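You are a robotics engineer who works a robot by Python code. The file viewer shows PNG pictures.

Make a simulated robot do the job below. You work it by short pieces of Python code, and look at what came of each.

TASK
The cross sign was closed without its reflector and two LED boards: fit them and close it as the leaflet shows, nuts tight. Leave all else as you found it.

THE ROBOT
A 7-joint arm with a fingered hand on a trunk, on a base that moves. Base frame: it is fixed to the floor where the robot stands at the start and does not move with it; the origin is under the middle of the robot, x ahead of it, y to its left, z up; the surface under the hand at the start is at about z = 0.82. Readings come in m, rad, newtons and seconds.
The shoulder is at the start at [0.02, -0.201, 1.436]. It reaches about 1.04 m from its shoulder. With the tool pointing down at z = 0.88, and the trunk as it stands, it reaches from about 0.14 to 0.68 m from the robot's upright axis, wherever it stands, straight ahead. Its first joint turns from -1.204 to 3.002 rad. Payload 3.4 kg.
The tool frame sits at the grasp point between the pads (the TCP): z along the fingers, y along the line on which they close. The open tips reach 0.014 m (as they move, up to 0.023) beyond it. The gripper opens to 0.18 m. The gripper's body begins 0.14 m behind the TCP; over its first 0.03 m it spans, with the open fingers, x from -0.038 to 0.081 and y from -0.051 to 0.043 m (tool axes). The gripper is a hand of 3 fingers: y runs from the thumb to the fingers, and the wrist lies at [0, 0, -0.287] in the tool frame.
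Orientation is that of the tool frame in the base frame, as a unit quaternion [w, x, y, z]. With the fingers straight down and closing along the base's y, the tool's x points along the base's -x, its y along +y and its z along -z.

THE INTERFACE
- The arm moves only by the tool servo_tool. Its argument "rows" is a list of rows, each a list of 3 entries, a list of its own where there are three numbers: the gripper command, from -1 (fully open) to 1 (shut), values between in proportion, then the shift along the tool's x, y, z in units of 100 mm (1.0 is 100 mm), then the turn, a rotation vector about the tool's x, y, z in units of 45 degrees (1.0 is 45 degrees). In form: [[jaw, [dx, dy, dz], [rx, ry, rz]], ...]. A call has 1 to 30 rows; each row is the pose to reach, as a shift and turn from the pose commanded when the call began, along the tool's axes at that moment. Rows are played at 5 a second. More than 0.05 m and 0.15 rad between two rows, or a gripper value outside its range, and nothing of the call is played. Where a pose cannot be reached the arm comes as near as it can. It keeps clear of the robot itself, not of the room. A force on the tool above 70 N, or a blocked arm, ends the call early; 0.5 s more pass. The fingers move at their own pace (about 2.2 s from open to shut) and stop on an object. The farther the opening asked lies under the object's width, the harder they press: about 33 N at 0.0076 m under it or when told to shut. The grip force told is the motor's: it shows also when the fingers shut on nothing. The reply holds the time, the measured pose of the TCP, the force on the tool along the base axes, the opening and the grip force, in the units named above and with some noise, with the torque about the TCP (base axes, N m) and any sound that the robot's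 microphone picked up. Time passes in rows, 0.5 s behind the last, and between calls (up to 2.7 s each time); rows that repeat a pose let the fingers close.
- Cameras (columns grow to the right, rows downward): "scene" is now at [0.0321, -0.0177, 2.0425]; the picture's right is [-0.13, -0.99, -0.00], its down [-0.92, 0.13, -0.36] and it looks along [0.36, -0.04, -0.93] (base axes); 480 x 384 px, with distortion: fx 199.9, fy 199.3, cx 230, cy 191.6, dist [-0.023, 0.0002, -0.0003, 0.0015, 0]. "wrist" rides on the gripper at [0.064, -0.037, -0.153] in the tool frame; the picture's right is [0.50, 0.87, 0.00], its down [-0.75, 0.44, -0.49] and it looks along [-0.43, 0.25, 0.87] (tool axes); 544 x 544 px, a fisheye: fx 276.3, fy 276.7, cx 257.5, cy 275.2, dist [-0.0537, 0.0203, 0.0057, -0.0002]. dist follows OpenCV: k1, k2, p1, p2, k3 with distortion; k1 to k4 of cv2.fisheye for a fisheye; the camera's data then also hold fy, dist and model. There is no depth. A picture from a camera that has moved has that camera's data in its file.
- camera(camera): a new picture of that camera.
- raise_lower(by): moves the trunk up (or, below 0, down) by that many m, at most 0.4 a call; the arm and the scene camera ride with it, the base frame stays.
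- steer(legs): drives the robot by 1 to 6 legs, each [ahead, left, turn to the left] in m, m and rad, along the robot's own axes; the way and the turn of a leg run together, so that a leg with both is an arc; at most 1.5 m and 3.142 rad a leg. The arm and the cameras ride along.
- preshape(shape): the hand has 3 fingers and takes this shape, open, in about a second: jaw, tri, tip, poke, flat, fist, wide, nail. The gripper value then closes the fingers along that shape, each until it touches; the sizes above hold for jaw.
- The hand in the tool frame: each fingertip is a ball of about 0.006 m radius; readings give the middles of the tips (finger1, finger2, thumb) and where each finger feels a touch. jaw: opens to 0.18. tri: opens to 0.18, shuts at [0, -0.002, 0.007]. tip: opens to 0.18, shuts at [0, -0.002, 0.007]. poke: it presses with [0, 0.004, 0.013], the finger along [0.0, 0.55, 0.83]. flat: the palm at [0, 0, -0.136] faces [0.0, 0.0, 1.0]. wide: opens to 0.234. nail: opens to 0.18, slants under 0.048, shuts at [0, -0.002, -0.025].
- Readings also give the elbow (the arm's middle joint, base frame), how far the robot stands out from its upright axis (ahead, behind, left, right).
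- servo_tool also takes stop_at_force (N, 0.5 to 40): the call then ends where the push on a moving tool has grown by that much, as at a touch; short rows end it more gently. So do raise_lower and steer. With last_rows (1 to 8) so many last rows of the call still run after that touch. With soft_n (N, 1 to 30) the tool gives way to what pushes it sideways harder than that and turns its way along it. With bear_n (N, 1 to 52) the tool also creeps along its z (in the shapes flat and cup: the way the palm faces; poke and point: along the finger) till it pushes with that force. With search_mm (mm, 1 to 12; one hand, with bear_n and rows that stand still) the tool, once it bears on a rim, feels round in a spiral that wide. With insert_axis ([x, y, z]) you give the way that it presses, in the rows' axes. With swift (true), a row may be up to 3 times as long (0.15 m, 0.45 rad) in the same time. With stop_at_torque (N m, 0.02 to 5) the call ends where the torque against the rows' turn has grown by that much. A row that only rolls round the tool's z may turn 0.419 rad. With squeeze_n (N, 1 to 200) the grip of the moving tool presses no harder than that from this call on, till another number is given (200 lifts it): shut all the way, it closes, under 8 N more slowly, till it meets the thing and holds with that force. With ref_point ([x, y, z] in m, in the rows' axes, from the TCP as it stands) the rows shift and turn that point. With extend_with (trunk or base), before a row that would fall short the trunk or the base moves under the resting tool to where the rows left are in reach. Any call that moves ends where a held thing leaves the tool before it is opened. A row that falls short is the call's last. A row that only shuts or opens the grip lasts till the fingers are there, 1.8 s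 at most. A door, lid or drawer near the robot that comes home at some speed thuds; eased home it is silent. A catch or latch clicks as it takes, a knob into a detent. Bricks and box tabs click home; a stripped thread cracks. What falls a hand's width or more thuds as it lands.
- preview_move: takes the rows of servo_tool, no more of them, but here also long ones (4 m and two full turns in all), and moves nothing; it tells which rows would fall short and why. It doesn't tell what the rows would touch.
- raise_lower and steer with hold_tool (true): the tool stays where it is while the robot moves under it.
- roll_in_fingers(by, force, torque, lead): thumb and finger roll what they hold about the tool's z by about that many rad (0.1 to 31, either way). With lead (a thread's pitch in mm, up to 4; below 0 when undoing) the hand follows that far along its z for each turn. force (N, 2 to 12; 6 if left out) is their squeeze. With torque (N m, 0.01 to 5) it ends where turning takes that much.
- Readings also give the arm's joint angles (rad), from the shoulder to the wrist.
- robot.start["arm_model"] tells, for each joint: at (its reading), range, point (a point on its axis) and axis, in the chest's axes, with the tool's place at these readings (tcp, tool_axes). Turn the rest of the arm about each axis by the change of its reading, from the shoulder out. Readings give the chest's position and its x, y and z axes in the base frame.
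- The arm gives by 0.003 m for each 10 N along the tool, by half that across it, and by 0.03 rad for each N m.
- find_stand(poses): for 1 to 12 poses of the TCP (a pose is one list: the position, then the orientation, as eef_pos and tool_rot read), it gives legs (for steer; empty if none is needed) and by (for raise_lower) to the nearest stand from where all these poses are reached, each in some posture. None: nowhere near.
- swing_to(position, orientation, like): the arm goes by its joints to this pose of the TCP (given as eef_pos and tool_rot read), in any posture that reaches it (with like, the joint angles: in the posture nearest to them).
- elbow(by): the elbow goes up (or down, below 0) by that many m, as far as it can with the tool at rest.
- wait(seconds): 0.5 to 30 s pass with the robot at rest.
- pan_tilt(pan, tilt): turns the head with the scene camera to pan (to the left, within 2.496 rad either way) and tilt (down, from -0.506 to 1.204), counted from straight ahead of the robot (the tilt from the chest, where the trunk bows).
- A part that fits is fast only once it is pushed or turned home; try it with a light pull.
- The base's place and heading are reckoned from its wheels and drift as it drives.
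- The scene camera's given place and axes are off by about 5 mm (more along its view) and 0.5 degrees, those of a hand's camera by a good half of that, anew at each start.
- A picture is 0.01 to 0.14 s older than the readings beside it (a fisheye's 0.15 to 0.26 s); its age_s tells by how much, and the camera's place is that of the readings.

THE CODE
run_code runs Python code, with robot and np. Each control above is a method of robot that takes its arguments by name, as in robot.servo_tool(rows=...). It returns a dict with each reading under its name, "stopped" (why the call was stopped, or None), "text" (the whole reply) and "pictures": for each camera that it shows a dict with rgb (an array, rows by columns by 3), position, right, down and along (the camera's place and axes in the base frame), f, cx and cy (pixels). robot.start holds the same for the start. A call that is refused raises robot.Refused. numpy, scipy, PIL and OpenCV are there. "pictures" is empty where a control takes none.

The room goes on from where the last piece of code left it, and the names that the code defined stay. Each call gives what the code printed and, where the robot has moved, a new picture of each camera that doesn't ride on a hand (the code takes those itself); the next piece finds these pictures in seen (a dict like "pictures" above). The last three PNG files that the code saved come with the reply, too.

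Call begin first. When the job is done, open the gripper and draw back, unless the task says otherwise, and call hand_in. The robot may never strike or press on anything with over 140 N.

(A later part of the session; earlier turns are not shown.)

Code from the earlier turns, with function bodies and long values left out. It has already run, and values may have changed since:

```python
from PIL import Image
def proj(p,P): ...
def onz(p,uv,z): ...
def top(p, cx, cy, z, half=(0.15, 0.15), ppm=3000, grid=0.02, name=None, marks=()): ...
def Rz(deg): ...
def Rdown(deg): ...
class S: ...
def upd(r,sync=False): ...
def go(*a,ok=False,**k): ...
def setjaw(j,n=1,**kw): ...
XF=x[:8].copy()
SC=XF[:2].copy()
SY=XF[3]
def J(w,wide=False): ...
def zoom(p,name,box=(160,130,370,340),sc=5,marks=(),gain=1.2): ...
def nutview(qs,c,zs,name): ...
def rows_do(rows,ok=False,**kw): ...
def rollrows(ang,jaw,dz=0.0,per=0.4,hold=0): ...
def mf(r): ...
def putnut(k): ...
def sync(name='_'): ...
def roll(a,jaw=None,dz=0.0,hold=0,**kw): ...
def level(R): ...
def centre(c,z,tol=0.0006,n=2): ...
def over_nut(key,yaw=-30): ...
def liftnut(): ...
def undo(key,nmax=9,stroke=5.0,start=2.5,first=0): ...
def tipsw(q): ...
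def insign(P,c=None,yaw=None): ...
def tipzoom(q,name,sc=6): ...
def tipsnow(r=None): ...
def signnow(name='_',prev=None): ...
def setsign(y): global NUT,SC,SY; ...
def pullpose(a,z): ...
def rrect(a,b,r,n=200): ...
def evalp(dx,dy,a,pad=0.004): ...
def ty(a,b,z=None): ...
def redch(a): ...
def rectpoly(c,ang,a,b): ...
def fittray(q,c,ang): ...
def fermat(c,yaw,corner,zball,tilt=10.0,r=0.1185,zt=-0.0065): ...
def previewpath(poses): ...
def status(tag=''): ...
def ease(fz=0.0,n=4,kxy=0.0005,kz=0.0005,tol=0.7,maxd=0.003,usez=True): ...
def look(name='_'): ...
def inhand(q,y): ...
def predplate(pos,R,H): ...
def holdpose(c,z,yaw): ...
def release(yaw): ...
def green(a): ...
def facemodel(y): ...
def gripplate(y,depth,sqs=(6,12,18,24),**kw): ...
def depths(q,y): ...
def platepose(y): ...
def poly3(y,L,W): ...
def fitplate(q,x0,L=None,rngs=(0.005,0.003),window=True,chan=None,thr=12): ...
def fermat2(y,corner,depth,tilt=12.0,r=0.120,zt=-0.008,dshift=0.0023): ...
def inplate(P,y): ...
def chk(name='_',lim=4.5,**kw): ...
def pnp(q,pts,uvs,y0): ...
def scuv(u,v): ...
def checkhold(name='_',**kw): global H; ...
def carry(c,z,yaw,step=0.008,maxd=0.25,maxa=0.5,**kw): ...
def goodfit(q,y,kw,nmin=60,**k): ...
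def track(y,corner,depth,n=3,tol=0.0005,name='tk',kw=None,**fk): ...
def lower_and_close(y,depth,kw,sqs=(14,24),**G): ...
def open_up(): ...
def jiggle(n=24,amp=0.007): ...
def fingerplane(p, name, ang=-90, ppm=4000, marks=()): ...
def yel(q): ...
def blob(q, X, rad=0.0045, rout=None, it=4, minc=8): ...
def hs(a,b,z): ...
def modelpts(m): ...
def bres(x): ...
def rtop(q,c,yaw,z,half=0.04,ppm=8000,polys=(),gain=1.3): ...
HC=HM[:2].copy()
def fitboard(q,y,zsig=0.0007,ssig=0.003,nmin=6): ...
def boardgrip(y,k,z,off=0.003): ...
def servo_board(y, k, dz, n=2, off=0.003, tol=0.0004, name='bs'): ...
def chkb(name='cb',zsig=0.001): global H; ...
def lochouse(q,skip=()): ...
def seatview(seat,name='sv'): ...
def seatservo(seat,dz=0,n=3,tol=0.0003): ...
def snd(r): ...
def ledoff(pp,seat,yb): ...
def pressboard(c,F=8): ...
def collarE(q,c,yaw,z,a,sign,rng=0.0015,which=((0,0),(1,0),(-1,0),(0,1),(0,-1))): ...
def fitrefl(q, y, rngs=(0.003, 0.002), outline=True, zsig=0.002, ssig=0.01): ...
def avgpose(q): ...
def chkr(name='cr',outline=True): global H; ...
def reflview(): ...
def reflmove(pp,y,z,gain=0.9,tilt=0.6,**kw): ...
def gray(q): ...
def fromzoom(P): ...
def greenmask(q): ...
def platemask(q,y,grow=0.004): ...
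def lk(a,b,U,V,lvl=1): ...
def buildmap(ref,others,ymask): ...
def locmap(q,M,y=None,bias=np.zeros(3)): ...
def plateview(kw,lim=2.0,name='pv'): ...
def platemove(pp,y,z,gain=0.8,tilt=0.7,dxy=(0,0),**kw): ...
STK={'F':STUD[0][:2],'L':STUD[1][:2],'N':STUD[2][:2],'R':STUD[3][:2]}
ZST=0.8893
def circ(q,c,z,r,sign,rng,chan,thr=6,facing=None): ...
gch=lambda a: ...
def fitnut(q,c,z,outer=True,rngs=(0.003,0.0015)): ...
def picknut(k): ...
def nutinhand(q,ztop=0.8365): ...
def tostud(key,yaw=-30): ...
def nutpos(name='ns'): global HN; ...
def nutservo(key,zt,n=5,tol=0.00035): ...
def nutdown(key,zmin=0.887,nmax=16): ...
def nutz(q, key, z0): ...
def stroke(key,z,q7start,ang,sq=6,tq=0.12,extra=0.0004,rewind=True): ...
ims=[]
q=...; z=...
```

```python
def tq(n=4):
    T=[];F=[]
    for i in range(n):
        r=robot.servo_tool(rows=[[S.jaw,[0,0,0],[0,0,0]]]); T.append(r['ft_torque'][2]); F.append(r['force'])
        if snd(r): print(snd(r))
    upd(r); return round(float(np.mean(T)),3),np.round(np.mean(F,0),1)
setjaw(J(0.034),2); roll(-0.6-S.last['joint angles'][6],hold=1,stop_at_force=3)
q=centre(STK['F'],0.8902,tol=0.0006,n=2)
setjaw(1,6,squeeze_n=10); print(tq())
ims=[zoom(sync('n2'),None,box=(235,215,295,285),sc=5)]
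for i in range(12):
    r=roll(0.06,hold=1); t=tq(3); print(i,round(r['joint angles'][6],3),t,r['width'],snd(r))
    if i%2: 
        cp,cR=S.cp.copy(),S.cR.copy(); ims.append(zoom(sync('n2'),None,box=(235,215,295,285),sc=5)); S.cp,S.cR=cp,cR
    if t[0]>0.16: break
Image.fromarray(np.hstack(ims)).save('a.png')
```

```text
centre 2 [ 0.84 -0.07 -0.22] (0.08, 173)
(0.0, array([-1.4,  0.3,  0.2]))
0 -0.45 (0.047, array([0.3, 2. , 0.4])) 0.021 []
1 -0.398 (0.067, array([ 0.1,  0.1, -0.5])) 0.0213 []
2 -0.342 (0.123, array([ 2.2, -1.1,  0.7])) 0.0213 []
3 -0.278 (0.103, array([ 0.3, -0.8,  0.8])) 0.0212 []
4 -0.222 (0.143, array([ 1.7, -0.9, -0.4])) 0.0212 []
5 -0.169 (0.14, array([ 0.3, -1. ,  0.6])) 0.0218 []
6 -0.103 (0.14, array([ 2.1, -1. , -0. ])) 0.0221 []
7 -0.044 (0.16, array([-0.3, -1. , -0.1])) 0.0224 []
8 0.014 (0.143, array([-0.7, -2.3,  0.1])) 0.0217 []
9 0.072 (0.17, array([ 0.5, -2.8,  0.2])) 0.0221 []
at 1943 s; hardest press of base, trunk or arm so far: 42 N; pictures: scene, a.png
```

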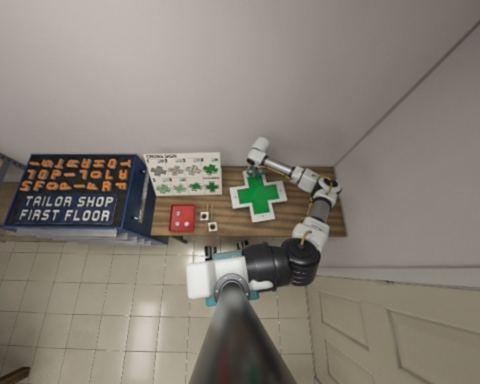

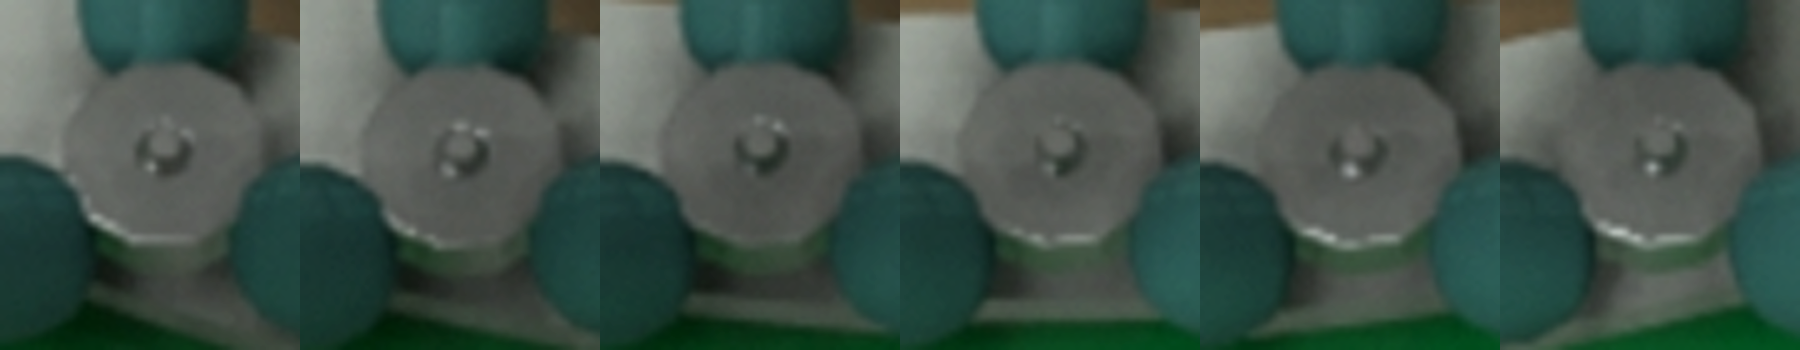

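```python
def keep(name='n2'):
    cp,cR=S.cp.copy(),S.cR.copy(); q=sync(name); S.cp,S.cR=cp,cR; return q
def nuttop(q,key,z=0.886,ppm=9000):
    im=top(q,*STK[key],z,half=(0.017,0.017),ppm=ppm,grid=0).astype(float); im=(im-50)*2.0; return np.clip(im,0,255).astype(np.uint8)
setjaw(J(0.034),2); roll(-0.75-S.last['joint angles'][6],hold=1,stop_at_force=3)
q=centre(STK['F'],0.8902,tol=0.0006,n=2)
setjaw(1,6,squeeze_n=12); print(tq())
ims=[nuttop(keep(),'F')]
for i in range(11):
    r=roll(0.1,hold=1); t=tq(3); print(i,round(r['joint angles'][6],3),t,r['width'],snd(r)); ims.append(nuttop(keep(),'F'))
    if t[0]>0.27: break
while len(ims)%6: ims.append(ims[0]*0)
Image.fromarray(np.vstack([np.hstack(ims[i:i+6]) for i in range(0,len(ims),6)])).save('a.png')
```

```text
centre 0 [ 0.19  0.47 -0.03] (0.07, 193)
(0.018, array([ 0.1, -0.5,  0.3]))
0 -0.637 (0.12, array([ 0.8, -1.3, -0.1])) 0.0214 []
1 -0.534 (0.137, array([-2.1, -2.1,  0.4])) 0.0225 []
2 -0.443 (0.18, array([-2.8, -0.9,  0. ])) 0.0225 []
3 -0.347 (0.18, array([-2.9, -0.5,  0.6])) 0.0224 []
4 -0.25 (0.213, array([-2.9, -0.3, -0.1])) 0.022 []
5 -0.155 (0.217, array([-2.6, -0.3,  0.6])) 0.022 []
6 -0.045 (0.203, array([-3.4, -0.9, -0.3])) 0.0223 []
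7 0.047 (0.227, array([-2. , -0.6,  0.1])) 0.0222 []
8 0.141 (0.24, array([-1.5, -1. ,  0.2])) 0.0217 []
9 0.234 (0.253, array([-0.9,  0.6, -0.3])) 0.0215 []
10 0.33 (0.28, array([-1.3, -0.5,  0.2])) 0.0212 []
at 1974 s; hardest press of base, trunk or arm so far: 42 N; pictures: scene, a.png
```

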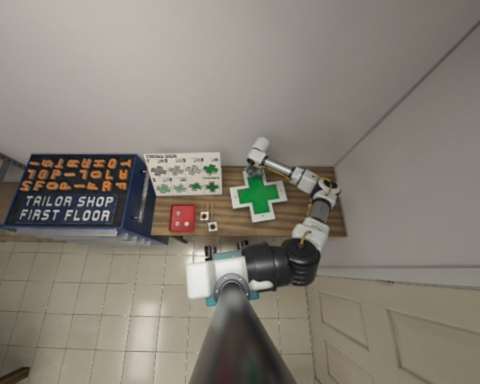

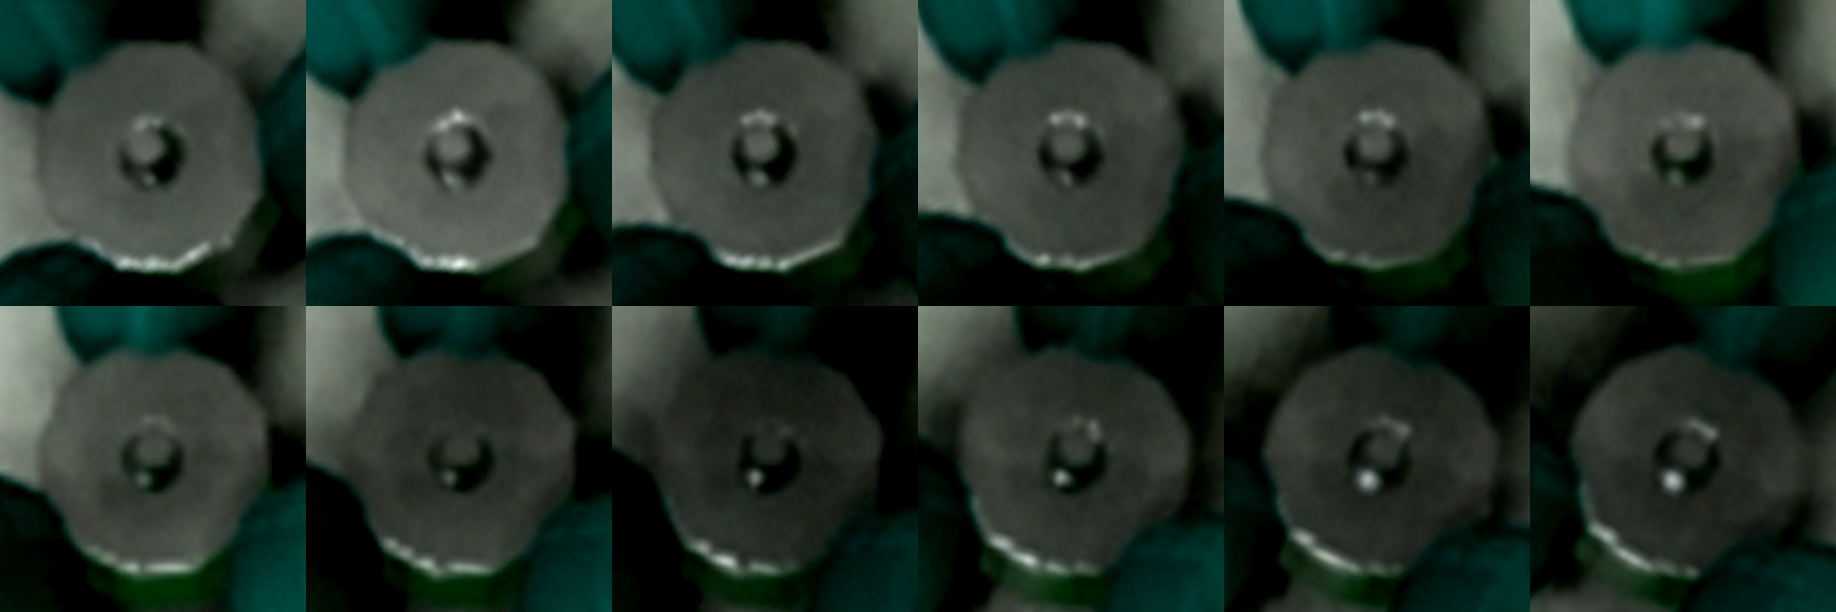

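```python
print([k for k in S.__dict__] if hasattr(S,'__dict__') else dir(S)); print([a for a in dir(robot) if not a.startswith('_')])
def leavenut():
    setjaw(1,2,squeeze_n=4); setjaw(J(0.034),3)
    go(S.cp+[0,0,0.025],step=0.004,stop_at_force=3,quiet=True); go(np.r_[S.cp[:2]+(HC-S.cp[:2])*0.3,0.95],step=0.015,quiet=True)
    roll(-S.last['joint angles'][6]*0.9)
leavenut()
go([0.50,0.25,0.95],Rdown(-8),step=0.03,quiet=True); go([0.50,0.42,0.93],Rdown(-8),step=0.03,quiet=True)
q=picknut(1); HN=nutinhand(q); print(HN)
q=tostud('R'); print(q['fit'])
n=q['eef']+q['R']@HN
zoom(q,'a.png',box=(200,150,340,290),sc=7,marks=[np.r_[STK['R'],ZST],np.r_[STK['R'],XF[2]],n])
```

```text
['__module__', '__firstlineno__', '__static_attributes__', '__dict__', '__weakref__', '__doc__', 'last', 'jaw', 'cp', 'cR', 'sx']
['Refused', 'start']
(array([0.52615965, 0.473584  ]), array([0.52544957, 0.4734448 ]), np.float64(3.22), 48)
(array([0.52516784, 0.4737339 ]), array([0.52448786, 0.47361343]), np.float64(3.21), 48)
t=1996 pos [0.5243 0.4736 0.8381] yaw -8.0 z [ 0.     0.002 -1.   ] F [-0.5, -0.8, 0.1] T [0.02, -0.01, -0.03] w 0.0383 gf 0.1 stop stopped in row 12: the force on the tool changed by as much as was asked; the commanded pose now lies on the row's line, as far along as the tool got snd 
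None
closed w 0.0236 gf 4.3 F [-0.01 -0.03 -0.05] T [-0.03, 0.01, 0.02] 
    tips [[0.0153, 0.0084, 0.0066], [-0.0133, 0.0087, 0.0074], [-0.0001, -0.0171, 0.0065]] 
    touch [[0.0115, 0.006, 0.0058], [-0.0084, 0.0065, 0.0069], [0.0005, -0.0133, 0.0069]]
[ 0.00113452 -0.00028522  0.00316964]
t=2011 pos [ 0.5744 -0.167   0.9409] yaw -29.9 z [ 0.001 -0.004 -1.   ] F [-0.4, -0.8, -1.4] T [-0.02, -0.01, 0.0] w 0.0229 gf 6.2 stop None snd 
(array([-0. , -0.2, -0.6, -0.9, -1.3, -1. ]), 0.13, 308)
at 2012 s; hardest press of base, trunk or arm so far: 42 N; pictures: scene, a.png
```

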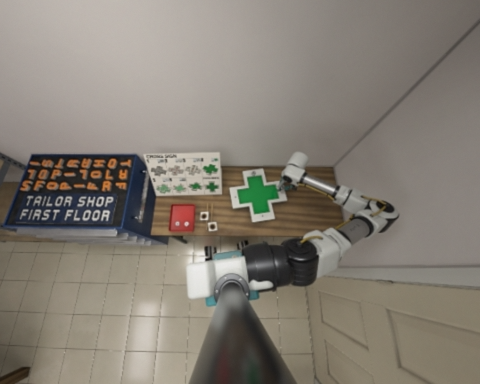

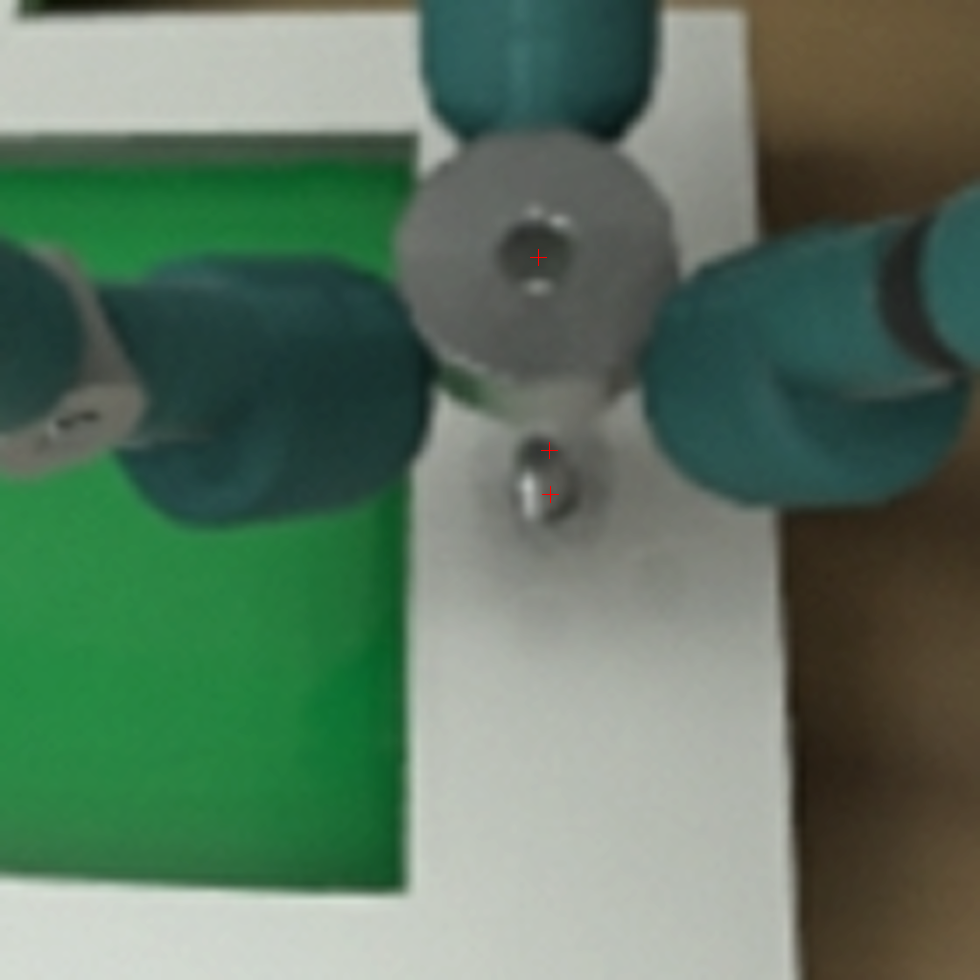

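```python
STK['R']=STK['R']+[-0.0003,0.0005]; STK['L']=STK['L']+[0,0.0005]; STK['N']=STK['N']+[0,0.0005]
q,c=nutdown('R')
zoom(q,'a.png',box=(200,150,340,290),sc=7,marks=[np.r_[STK['R'],ZST]])
```

```text
nutservo 2 [-0.14 -0.29 -0.05] (0.12, 289) tilt [ 0.001 -0.006]
0 top 0.903 err [ 0.81 -0.35] F [ 0.11 -0.08 -0.67] 0.0229 []
1 top 0.9015 err [ 0.41 -0.54] F [0.24 0.52 0.02] 0.0229 []
2 top 0.9 err [ 0.37 -0.45] F [ 0.39  0.14 -0.4 ] 0.023 []
3 top 0.8988 err [0.18 0.13] F [0.21 0.84 0.17] 0.0229 []
4 top 0.8972 err [0.01 0.09] F [0.47 0.92 0.24] 0.0223 []
5 top 0.896 err [-0.24  0.2 ] F [0.13 1.94 0.55] 0.0222 []
6 top 0.8936 err [-0.27  0.06] F [-0.61  1.4   0.59] 0.0222 []
7 top 0.8918 err [-0.27 -0.32] F [-0.53  0.86 -0.23] 0.0224 []
8 top 0.8905 err [-0.   -0.52] F [-0.29  1.12 -0.15] 0.0225 []
9 top 0.8898 err [-0.39 -0.68] F [-0.54  1.81  1.19] 0.0237 []
10 top 0.8897 err [-0.36 -0.67] F [0.76 2.21 2.53] 0.0237 []
at 2032 s; hardest press of base, trunk or arm so far: 42 N; pictures: scene, a.png
```

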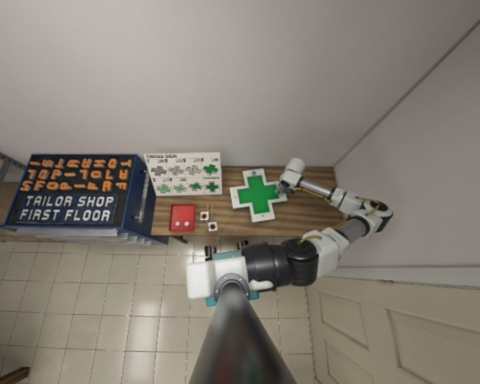

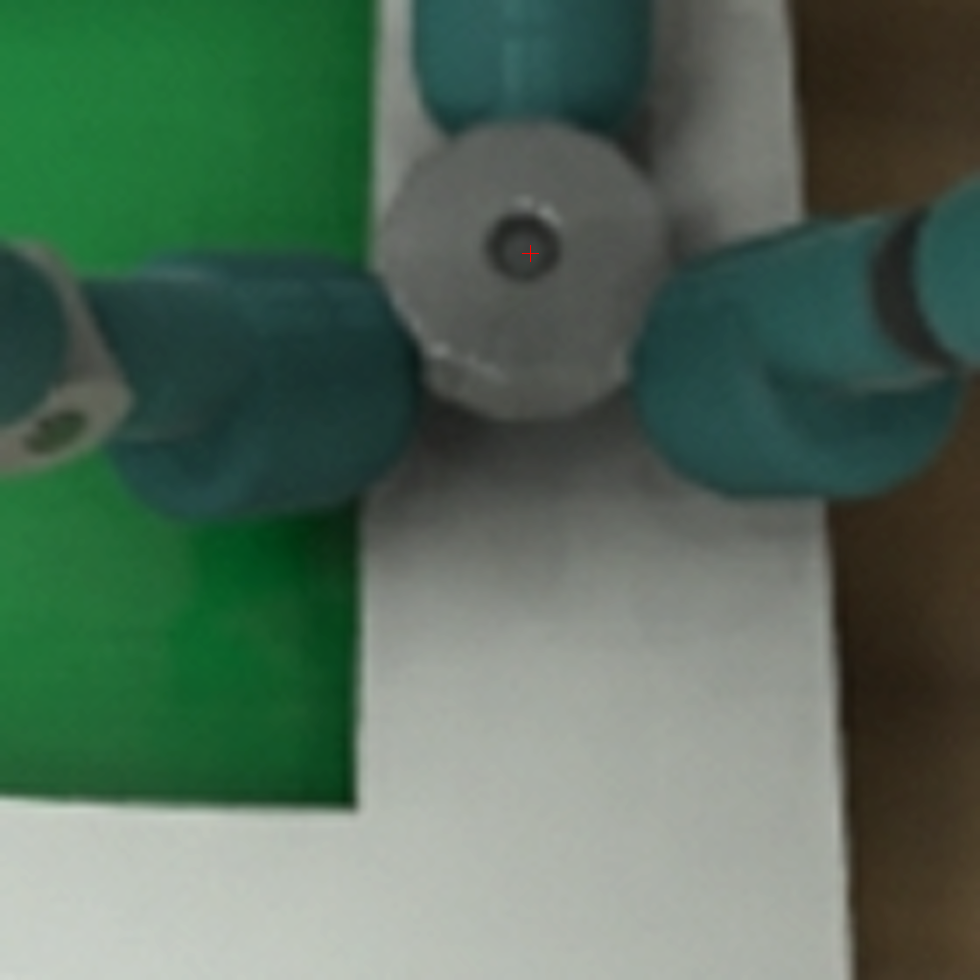

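```python
STK['R']=c[:2].copy()
setjaw(1,2,squeeze_n=3); z=0.8935; tot=0
for a in (5.0,5.0,5.0,5.0,3.5):
    r=stroke('R',z,-2.5,a,extra=0.0008 if tot<6 else 0.0003,tq=0.10); z-=a/2/np.pi*0.001; tot+=a
    if r['stopped']: break
print(tot,z)
setjaw(J(0.034),2); roll(-2.3-S.last['joint angles'][6],hold=1)
q=centre(STK['R'],0.8903,tol=0.0006,n=2); setjaw(1,6,squeeze_n=10); LOG=[]
for i in range(22):
    r=roll(0.2,hold=1); tot+=0.2; t=tq(2); LOG.append((round(tot,1),t[0]))
    if t[0]>0.12: break
print(LOG)
```

```text
centre 1 [ 0.08  0.33 -0.19] (0.14, 230)
  turned 4.93 stop None w 0.0205 F [0.49 1.9  0.49] T [0.03, 0.01, 0.03] [] yaw 174
centre 1 [-0.15 -0.36 -0.25] (0.13, 227)
  turned 4.94 stop None w 0.0219 F [-2.47  3.17  0.55] T [0.02, 0.05, 0.05] [] yaw 172
centre 2 [-0.01 -0.47  0.22] (0.12, 226)
  turned 4.93 stop None w 0.0224 F [-0.91 -0.01  0.1 ] T [0.02, 0.0, 0.0] [] yaw 172
centre 0 [-0.53 -0.12 -0.02] (0.15, 229)
  turned 4.94 stop None w 0.0227 F [-0.31  1.31  0.49] T [0.0, 0.02, 0.03] [] yaw 172
centre 2 [-0.46 -0.32 -0.9 ] (0.15, 229)
  turned 3.46 stop None w 0.0212 F [-3.21 -0.26  1.12] T [0.0, 0.03, 0.0] [] yaw -102
23.5 0.8897598588373405
centre 2 [ 0.41 -0.6   0.07] (0.16, 227)
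[(23.7, 0.025), (23.9, 0.035), (24.1, 0.05), (24.3, 0.035), (24.5, 0.05), (24.7, 0.025), (24.9, 0.05), (25.1, 0.015), (25.3, 0.03), (25.5, 0.025), (25.7, 0.035), (25.9, 0.015), (26.1, 0.035), (26.3, 0.06), (26.5, 0.08), (26.7, 0.085), (26.9, 0.09), (27.1, 0.095), (27.3, 0.145)]
at 2130 s; hardest press of base, trunk or arm so far: 42 N; pictures: scene
```

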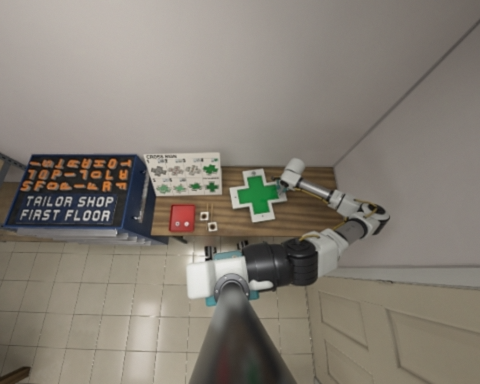

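```python
z=0.8903; back=0
for a in (5.0,5.0,5.0,5.0,4.0):
    setjaw(J(0.034),2); roll(2.5-S.last['joint angles'][6],hold=1)
    centre(STK['R'],z,tol=0.001,n=1); setjaw(1,5,squeeze_n=12 if back==0 else 10)
    dz=a/2/np.pi*0.001; r=roll(-a,dz=-dz,hold=2); z+=dz; back+=a; print(back,r['ft_torque'],mf(r),snd(r))
setjaw(J(0.034),2); roll(2.4-S.last['joint angles'][6],hold=1); centre(STK['R'],z,tol=0.001,n=1); setjaw(1,5,squeeze_n=10)
for i in range(10):
    q=sync('u0')
    r=rows_do([[1,[0,0,-0.01*k],[0,0,0]] for k in range(1,6)],stop_at_force=3.0,ok=True)
    q2=sync('u1'); print(round(back,2),'held' if r['stopped'] else 'FREE',np.round((q2['eef']-q['eef'])*1000,1),mf(S.last))
    if not r['stopped']: break
    go(q['eef'],quiet=True,hold=1)
    roll(-0.45,dz=-0.00007,hold=1); back+=0.45
```

```text
centre 1 [ 0.32 -0.22 -0.08] (0.11, 170)
5.0 [0.03, -0.02, -0.06] [-0.01  3.44  0.41] []
centre 0 [-0.64  0.22  0.37] (0.12, 167)
10.0 [0.01, 0.03, -0.03] [-1.31 -0.79  0.03] []
centre 1 [ 0.01 -0.93  0.49] (0.1, 173)
15.0 [0.01, -0.01, -0.04] [ 0.19 -1.26  0.07] []
centre 1 [ 0.07 -0.02 -0.09] (0.1, 173)
20.0 [0.01, 0.01, -0.02] [-1.74  1.11 -0.05] []
centre 0 [-0.25  0.07  0.73] (0.11, 173)
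24.0 [0.0, 0.04, 0.01] [-4.06 -0.14 -0.43] []
centre 0 [-0.43 -0.35 -0.05] (0.1, 171)
24.0 held [ 0.2  0.3 -0. ] [-0.28  0.99  0.06]
24.45 held [-0.3 -0.1  0. ] [-0.35  2.55  0.28]
24.9 held [ 0.1 -0.1 -0.1] [-1.57  3.92  0.18]
25.35 held [0.1 0.2 0.1] [-0.89  2.72 -0.18]
25.8 held [-0.2 -0.   0.1] [-2.72  3.75 -0.04]
26.25 held [-0.1  0.   0.1] [-2.99  2.97  0.24]
26.7 held [-0.2 -0.1  0. ] [-3.28  2.92  0.12]
27.15 held [-0.1 -0.1  0.1] [-3.83  1.86 -0.78]
27.6 FREE [ 0.1 -0.3  4.4] [-3.12 -0.55 -1.55]
at 2222 s; hardest press of base, trunk or arm so far: 42 N; pictures: scene
```

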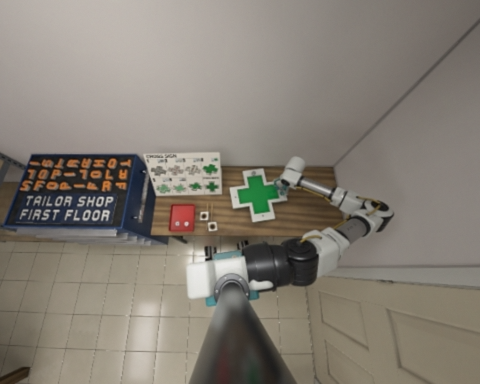

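```python
setjaw(1,2,squeeze_n=6)
F=mf(S.last)
for i in range(6):
    r=go(S.cp+np.r_[np.clip(F[:2]*0.0002,-0.0006,0.0006),-0.0012],step=0.0015,hold=3,quiet=True); F=mf(r); print(r['eef_pos'],F)
    if F[2]>1.2: break
def rundown(key,start,strokes):
    setjaw(1,2,squeeze_n=3); z=0.8935; tot=0
    for a in strokes:
        r=stroke(key,z,start,a,extra=0.0008 if tot<6 else 0.0003,tq=0.10); z=max(z-a/2/np.pi*0.001,0.8903); tot+=a
        if r['stopped']: break
    return tot
def tighten(key,start,end,tot,target=0.21,sq=12):
    setjaw(J(0.034),2); roll(start-S.last['joint angles'][6],hold=1,stop_at_force=3)
    centre(STK[key],0.8903,tol=0.0006,n=2); setjaw(1,6,squeeze_n=sq); LOG=[]; t=(0,)
    while S.last['joint angles'][6]<end:
        a=0.3 if t[0]<0.075 else 0.15
        r=roll(a,hold=1); tot+=a
        if snd(r): print(snd(r))
        t=tq(2 if t[0]<0.15 else 4); LOG.append((round(tot,2),float(t[0])))
        if t[0]>=target: break
    print(LOG,t); return tot,t[0]
tot=rundown('R',-2.5,(5.0,5.0,5.0,5.0,5.0))
tot,T=tighten('R',-2.3,2.3,tot)
```

```text
[0.5735, -0.1685, 0.9011] [-2.22 -0.51 -1.01]
[0.5725, -0.1687, 0.8989] [-1.65 -0.37  0.48]
[0.5711, -0.1677, 0.8976] [-1.71 -0.22  0.15]
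[0.5721, -0.1687, 0.8941] [-1.84 -0.29 -0.62]
[0.5724, -0.1688, 0.8939] [-2.72 -0.07 -0.36]
[0.5722, -0.1686, 0.8936] [-2.64  0.19  2.36]
centre 1 [ 0.24  0.09 -0.16] (0.13, 228)
  turned 4.94 stop None w 0.0214 F [-0.54  0.52  2.55] T [0.01, 0.04, 0.0] [] yaw 174
centre 1 [-0.14  0.4   0.31] (0.14, 221)
  turned 4.93 stop None w 0.0226 F [1.66 1.62 0.22] T [-0.01, 0.0, 0.03] [] yaw 171
centre 1 [ 0.54 -0.27 -0.06] (0.13, 223)
  turned 4.93 stop None w 0.023 F [-0.11  2.93  0.89] T [0.02, -0.03, 0.03] [] yaw 171
centre 2 [-0.17  0.19  0.08] (0.14, 222)
  turned 4.93 stop None w 0.0224 F [0.19 0.92 0.04] T [0.03, 0.01, 0.01] [] yaw 171
centre 0 [-0.07  0.08  0.61] (0.14, 224)
  turned 4.93 stop None w 0.0201 F [-1.27  0.33 -0.01] T [-0.01, 0.01, 0.04] [] yaw 171
centre 1 [ 0.01  0.11 -0.03] (0.13, 232)
[(25.3, 0.02), (25.6, 0.04), (25.9, 0.05), (26.2, 0.05), (26.5, 0.055), (26.8, 0.09), (26.95, 0.075), (27.1, 0.12), (27.25, 0.13), (27.4, 0.145), (27.55, 0.155), (27.7, 0.193), (27.85, -0.04), (28.15, 0.03), (28.45, 0.045), (28.75, 0.12), (28.9, 0.125), (29.05, 0.145), (29.2, 0.085), (29.35, 0.025), (29.65, 0.145)] (0.145, array([-7.4, 12. ,  3.4]))
at 2336 s; hardest press of base, trunk or arm so far: 42 N; pictures: scene
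```

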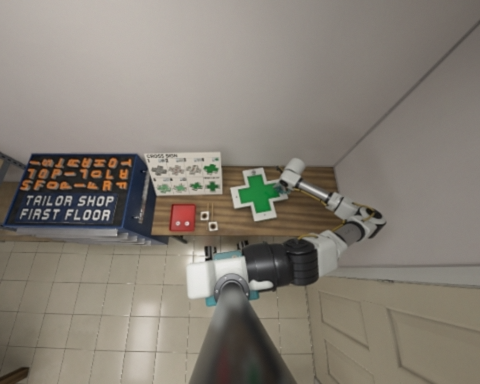

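```python
print(S.last['text'])
q=look('bad1'); zoom(q,'b.png',box=(0,0,544,544),sc=2,marks=[np.r_[STK[k],0.886] for k in STK])
print(S.cp,q['eef'])
setjaw(1,2,squeeze_n=4); r=setjaw(J(0.04),4); status('open'); print(r['eef_pos'],r['tool_rot'])
q=look('bad2'); zoom(q,'a.png',box=(0,0,544,544),sc=2,marks=[np.r_[STK[k],0.886] for k in STK])
```

```text
clock: 2336.3
eef_pos: [0.5702, -0.1613, 0.8913]
tool_rot: [-0.002, 1.0, -0.001, -0.001]
force: [-7.7, 11.9, 3.6]
mean force: [-7.52, 12.14, 3.25]
ft_torque: [0.11, 0.0, 0.15]
width: 0.0
gripper_force: 11.6
shape: tip
fingertips: [[0.0059, -0.0121, 0.0042], [-0.0016, -0.001, 0.0049], [-0.0005, -0.006, 0.0071]]
touch: [-, [0.0008, -0.0014, 0.0058], -]
joint angles: [0.499, 1.171, -0.988, 2.012, 1.051, -1.34, 2.356]
elbow: [0.2587, -0.3376, 1.2766]
joints allow a turn about the tool's z of: [0.698, -5.411]
trunk travel left (down, up): [-0.526, 0.017]
robot x, y, heading: [0.1394, 0.2069, -0.003]
stands out: [0.515, 0.289, 0.269, 0.629]
chest position: [0.1414, 0.207, 1.4199]
chest axes: [[1.0, 0.0017, -0.0006], [-0.0017, 1.0, 0.0017], [0.0006, -0.0017, 1.0]]
head pan, tilt: [-0.134, 1.201]
hardest press of base, trunk or arm so far: 42 N
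stops so far: 4, the hardest at 75 N
[ 0.57238783 -0.16629643  0.89032956] [ 0.56999047 -0.16095734  0.89123502]
open w 0.0392 gf 0.0 F [-3.58  8.82  2.44] T [0.07, -0.11, 0.31] 
    tips [[0.0199, 0.0058, 0.0058], [-0.0231, 0.0132, 0.0062], [-0.0001, -0.0257, 0.0063]] 
    touch [[0.0221, 0.0126, 0.0059], None, None]
[0.5684, -0.1477, 0.8956] [-0.01, 1.0, 0.008, 0.0]
at 2342 s; hardest press of base, trunk or arm so far: 42 N; pictures: scene, b.png, a.png
```

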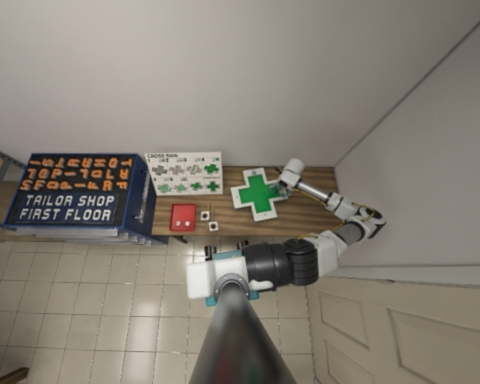

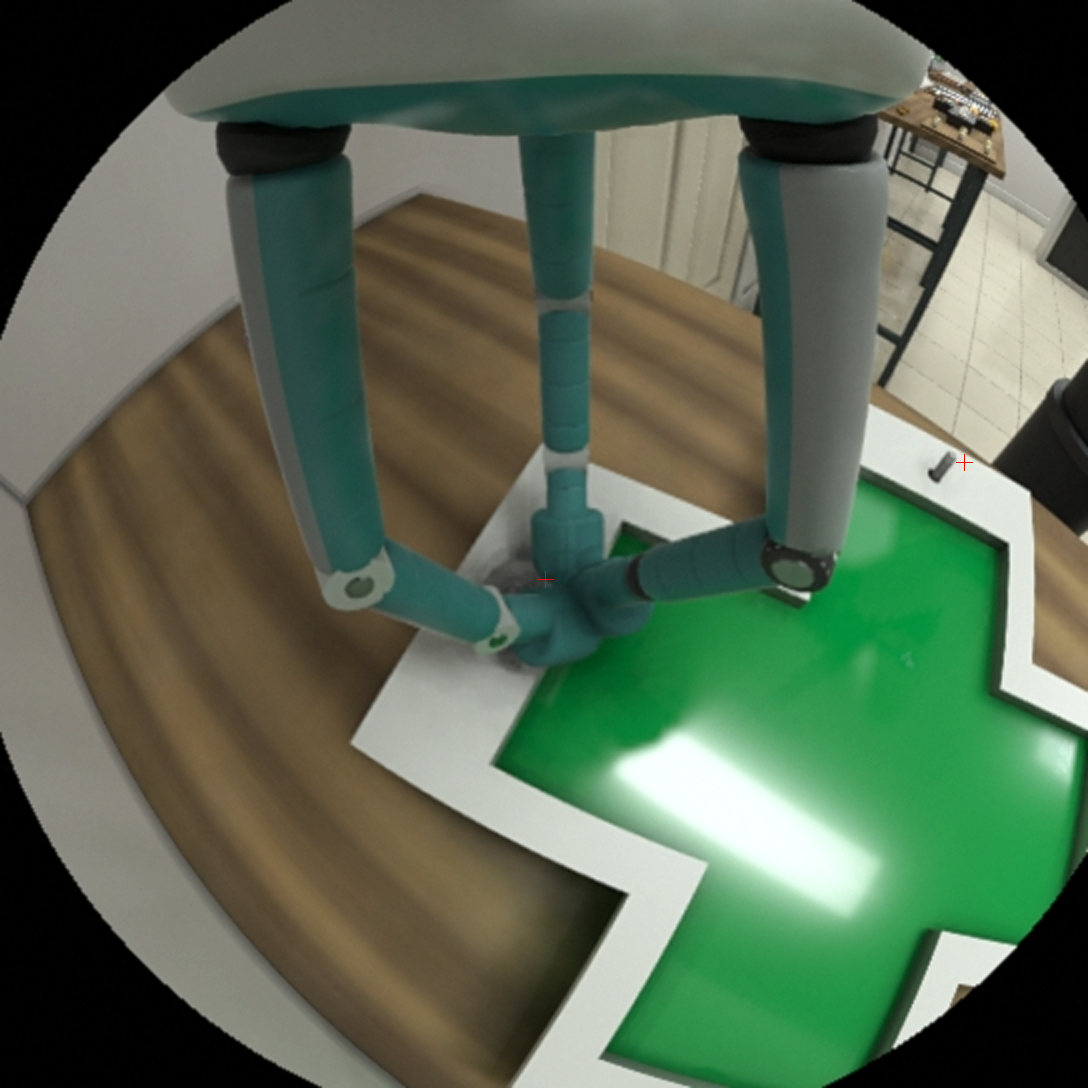

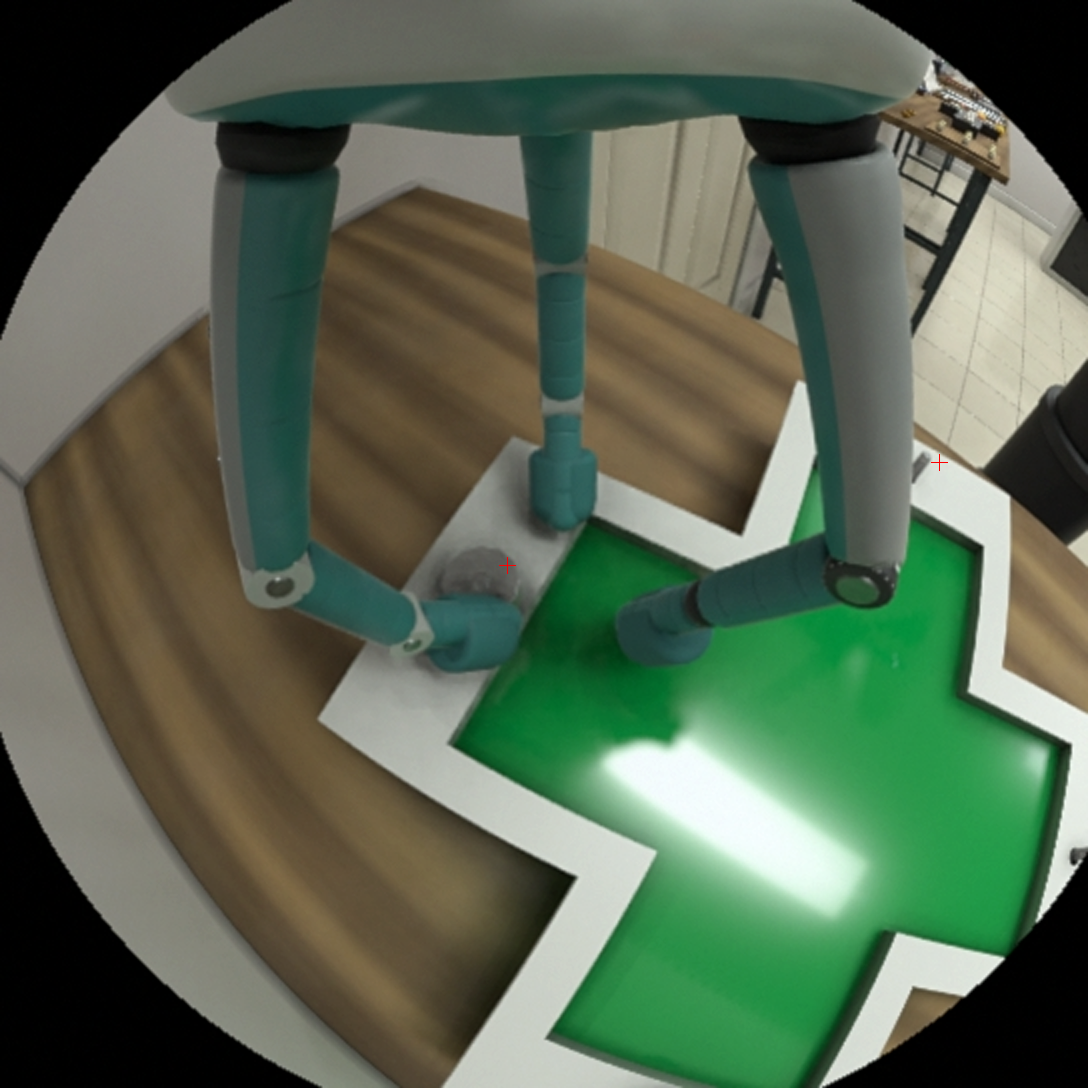

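```python
print(S.last['text'][:200]); print(S.cp)
upd(S.last,True)
r=go(S.cp+[-0.002,0.004,0.002],step=0.001,hold=2)
r=go(S.cp+[0,0.002,0.02],step=0.002,hold=2,stop_at_force=6)
r=go(S.cp+[0,0,0.04],step=0.01,hold=0)
upd(S.last,True)
go([0.575,-0.05,0.96],Rdown(-100),jaw=-1,step=0.02,hold=0,quiet=True); go([0.575,-0.03,0.96],Rdown(-30),step=0.02,hold=3)
q=look('s7'); top(q,0.57,-0.03,0.8735,half=(0.2,0.2),ppm=2700,grid=0.02,name='a.png',marks=[STK[k] for k in STK])
```

```text
clock: 2341.8
eef_pos: [0.5697, -0.1467, 0.8954]
tool_rot: [-0.012, 1.0, 0.01, 0.002]
force: [-5.9, 20.5, 7.1]
mean force: [-5.34, 19.24, 6.26]
ft_torque: [0.03, -0.14, 0.35]
width: 0.0401
gripper_for
[ 0.57238783 -0.16629643  0.89032956]
t=2344 pos [ 0.5721 -0.1646  0.8938] yaw 179.4 z [-0.    -0.008 -1.   ] F [2.2, -4.4, -0.4] T [-0.05, -0.06, -0.09] w 0.0408 gf 0.0 stop None snd 
t=2347 pos [ 0.5702 -0.1613  0.9126] yaw 179.5 z [ 0.002 -0.006 -1.   ] F [0.2, 0.6, -0.7] T [0.01, 0.02, 0.03] w 0.0409 gf 0.1 stop None snd 
t=2348 pos [ 0.5704 -0.1614  0.9512] yaw 179.5 z [ 0.002 -0.006 -1.   ] F [-0.4, 0.1, 0.7] T [0.03, 0.0, 0.0] w 0.0409 gf 0.1 stop None snd 
t=2354 pos [ 0.5746 -0.0302  0.9617] yaw -29.8 z [-0.002  0.001 -1.   ] F [0.5, 0.5, -1.1] T [0.01, -0.02, -0.01] w 0.18 gf 0.1 stop None snd
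at 2354 s; hardest press of base, trunk or arm so far: 42 N; pictures: scene, a.png
```

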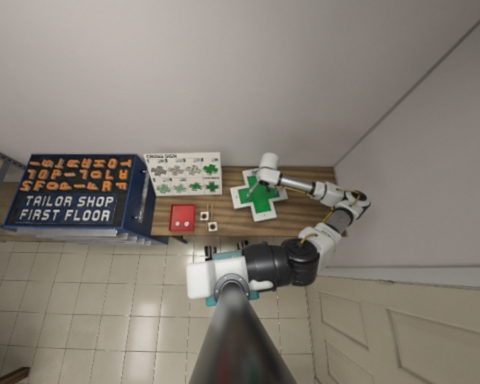

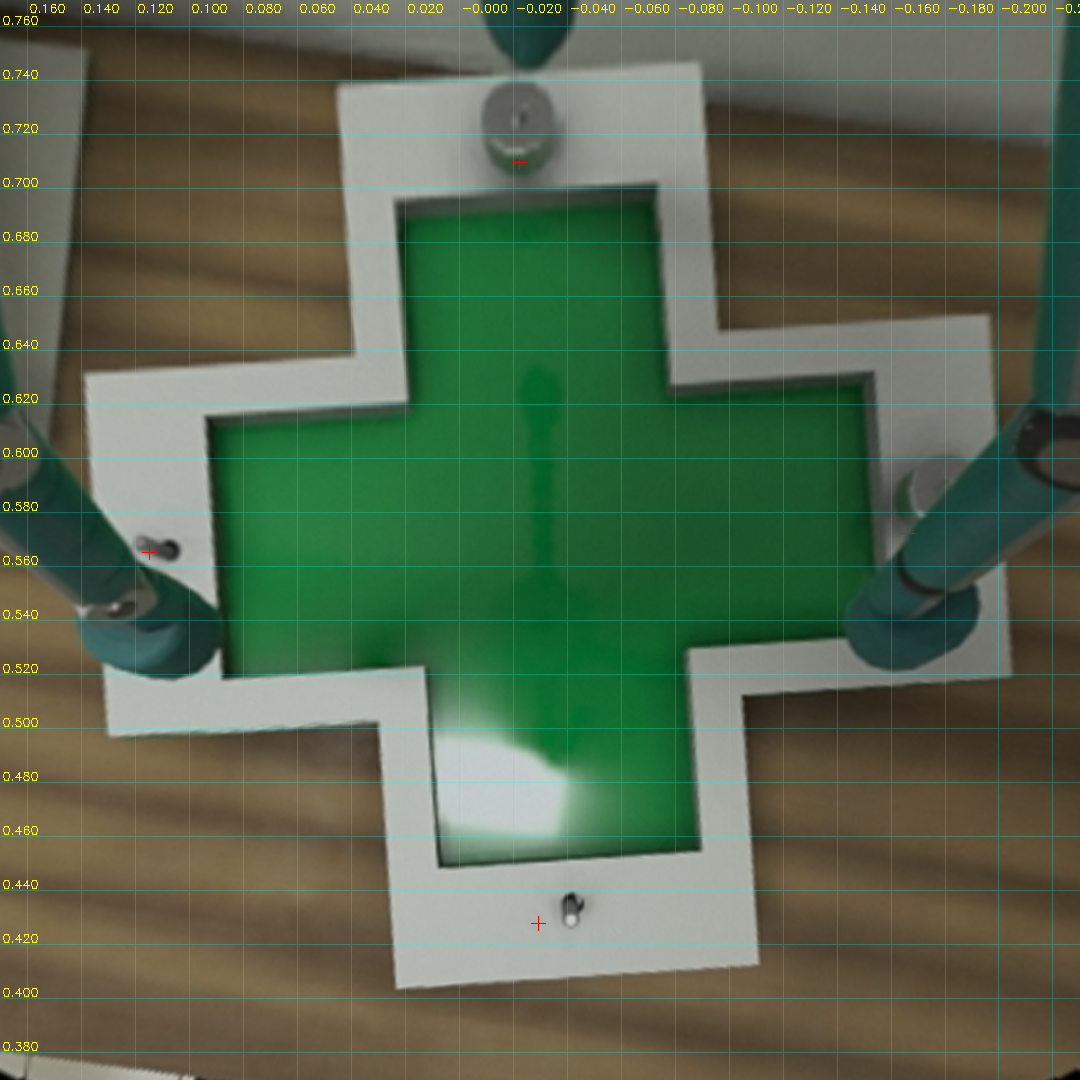

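```python
def resign(q,guess):
    global STK,HC
    rel={k:Rz(-SY)[:2,:2]@(STK[k]-SC) for k in STK}
    f=fitplate(q,np.r_[guess[:2],XF[2],guess[2],0,0],rngs=(0.008,0.004,0.003)); print(f); assert f[1]<0.3 and f[2]>120 and abs(f[0][2]-XF[2])<0.003
    y=f[0].copy(); c=onz(q,proj(q,y[:3]),XF[2]).ravel(); y[:2]=c[:2]; setsign(y)
    STK={k:SC+Rz(SY)[:2,:2]@rel[k] for k in rel}; HC=SC.copy(); return y
resign(q,(0.5755,-0.034,3.8)); print(STK)
def tighten(key,start,target=0.2,sq=12,grips=5,maxturn=0.9):
    best=0
    for g in range(grips):
        setjaw(J(0.034),2); roll(start-S.last['joint angles'][6],hold=1,stop_at_force=3)
        centre(STK[key],0.8903,tol=0.0006,n=2); r=setjaw(1,6,squeeze_n=sq); w0=r['width']; LOG=[]; t=(0,); a=0
        assert 0.018<w0<0.026
        while a<maxturn:
            d=0.3 if (t[0]<0.06 and best<0.1) else 0.15
            r=roll(d,hold=1); a+=d
            if snd(r): print(snd(r))
            t=tq(2 if t[0]<0.13 else 3); LOG.append((round(a,2),float(t[0]))); best=max(best,t[0]); tp=np.array(S.last['fingertips'])
            if abs(S.last['width']-w0)>0.003 or np.linalg.norm(t[1][:2])>5.5 or np.linalg.norm(tp.mean(0)[:2])>0.003: print('  guard',S.last['width'],t[1],tp.mean(0)); break
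            if t[0]>=target: break
        print(g,LOG,t[1],S.last['width'])
        if t[0]>=target: break
    setjaw(1,2,squeeze_n=4); setjaw(J(0.034),3); return best
def overnut(key,yaw=-30):
    go([*STK[key],0.945],Rdown(yaw),jaw=J(0.036),step=0.02,hold=1,quiet=True,stop_at_force=5)
    go([*STK[key],0.912],hold=1,step=0.01,quiet=True,stop_at_force=3); centre(STK[key],0.912)
    go([*STK[key],0.8903],step=0.004,stop_at_force=3,hold=1,quiet=True); return centre(STK[key],0.8903)
q=overnut('R'); zoom(q,'a.png',box=(200,150,340,290),sc=7,marks=[np.r_[STK['R'],0.886]])
```

```text
(array([ 0.57525796, -0.03296673,  0.87366843,  3.75301813,  0.00156678, -0.0006065 ]), 0.16, 306)
{'F': array([ 0.71481383, -0.02293823]), 'L': array([0.56482952, 0.10786525]), 'N': array([ 0.43387166, -0.04213249]), 'R': array([ 0.58389656, -0.17241545])}
centre 1 [-0.06 -0.46 -0.13] (0.14, 298)
centre 1 [-0.13 -0.06 -0.24] (0.12, 275)
at 2367 s; hardest press of base, trunk or arm so far: 42 N; pictures: scene, a.png
```

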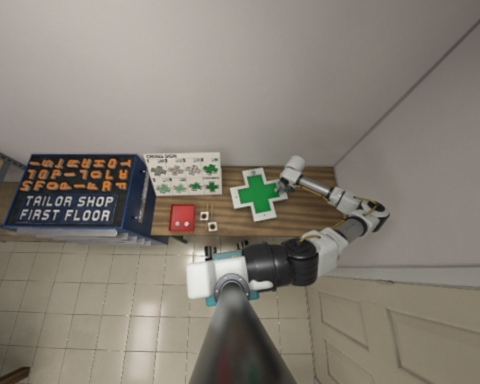

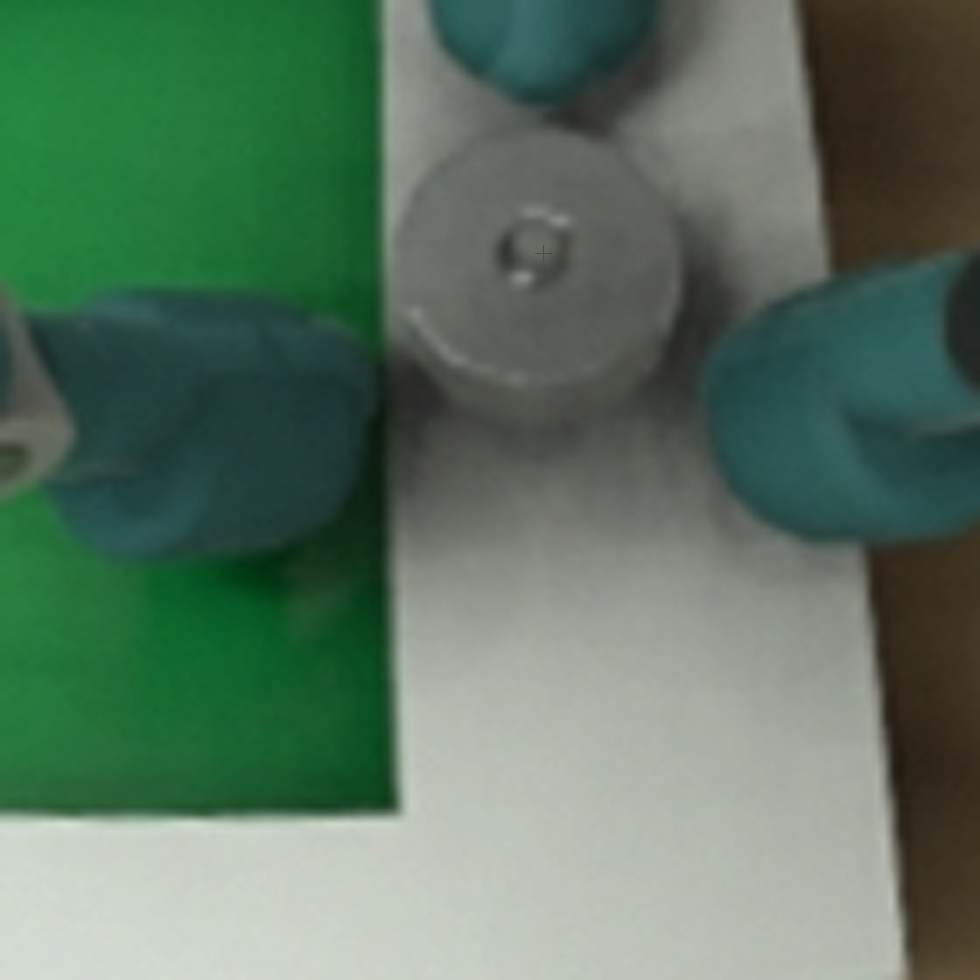

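```python
STK['R']=STK['R']+[0,0.0006]
print(tighten('R',-0.8,target=0.21))
q=sync('n3'); zoom(q,'a.png',box=(200,150,340,290),sc=7,marks=[np.r_[STK['R'],0.886]])
```

```text
centre 1 [ 0.09 -0.13  0.48] (0.13, 252)
0 [(0.3, 0.2), (0.45, 0.273)] [ 2.4 -2.5  0.2] 0.0216
0.273
at 2379 s; hardest press of base, trunk or arm so far: 42 N; pictures: scene, a.png
```

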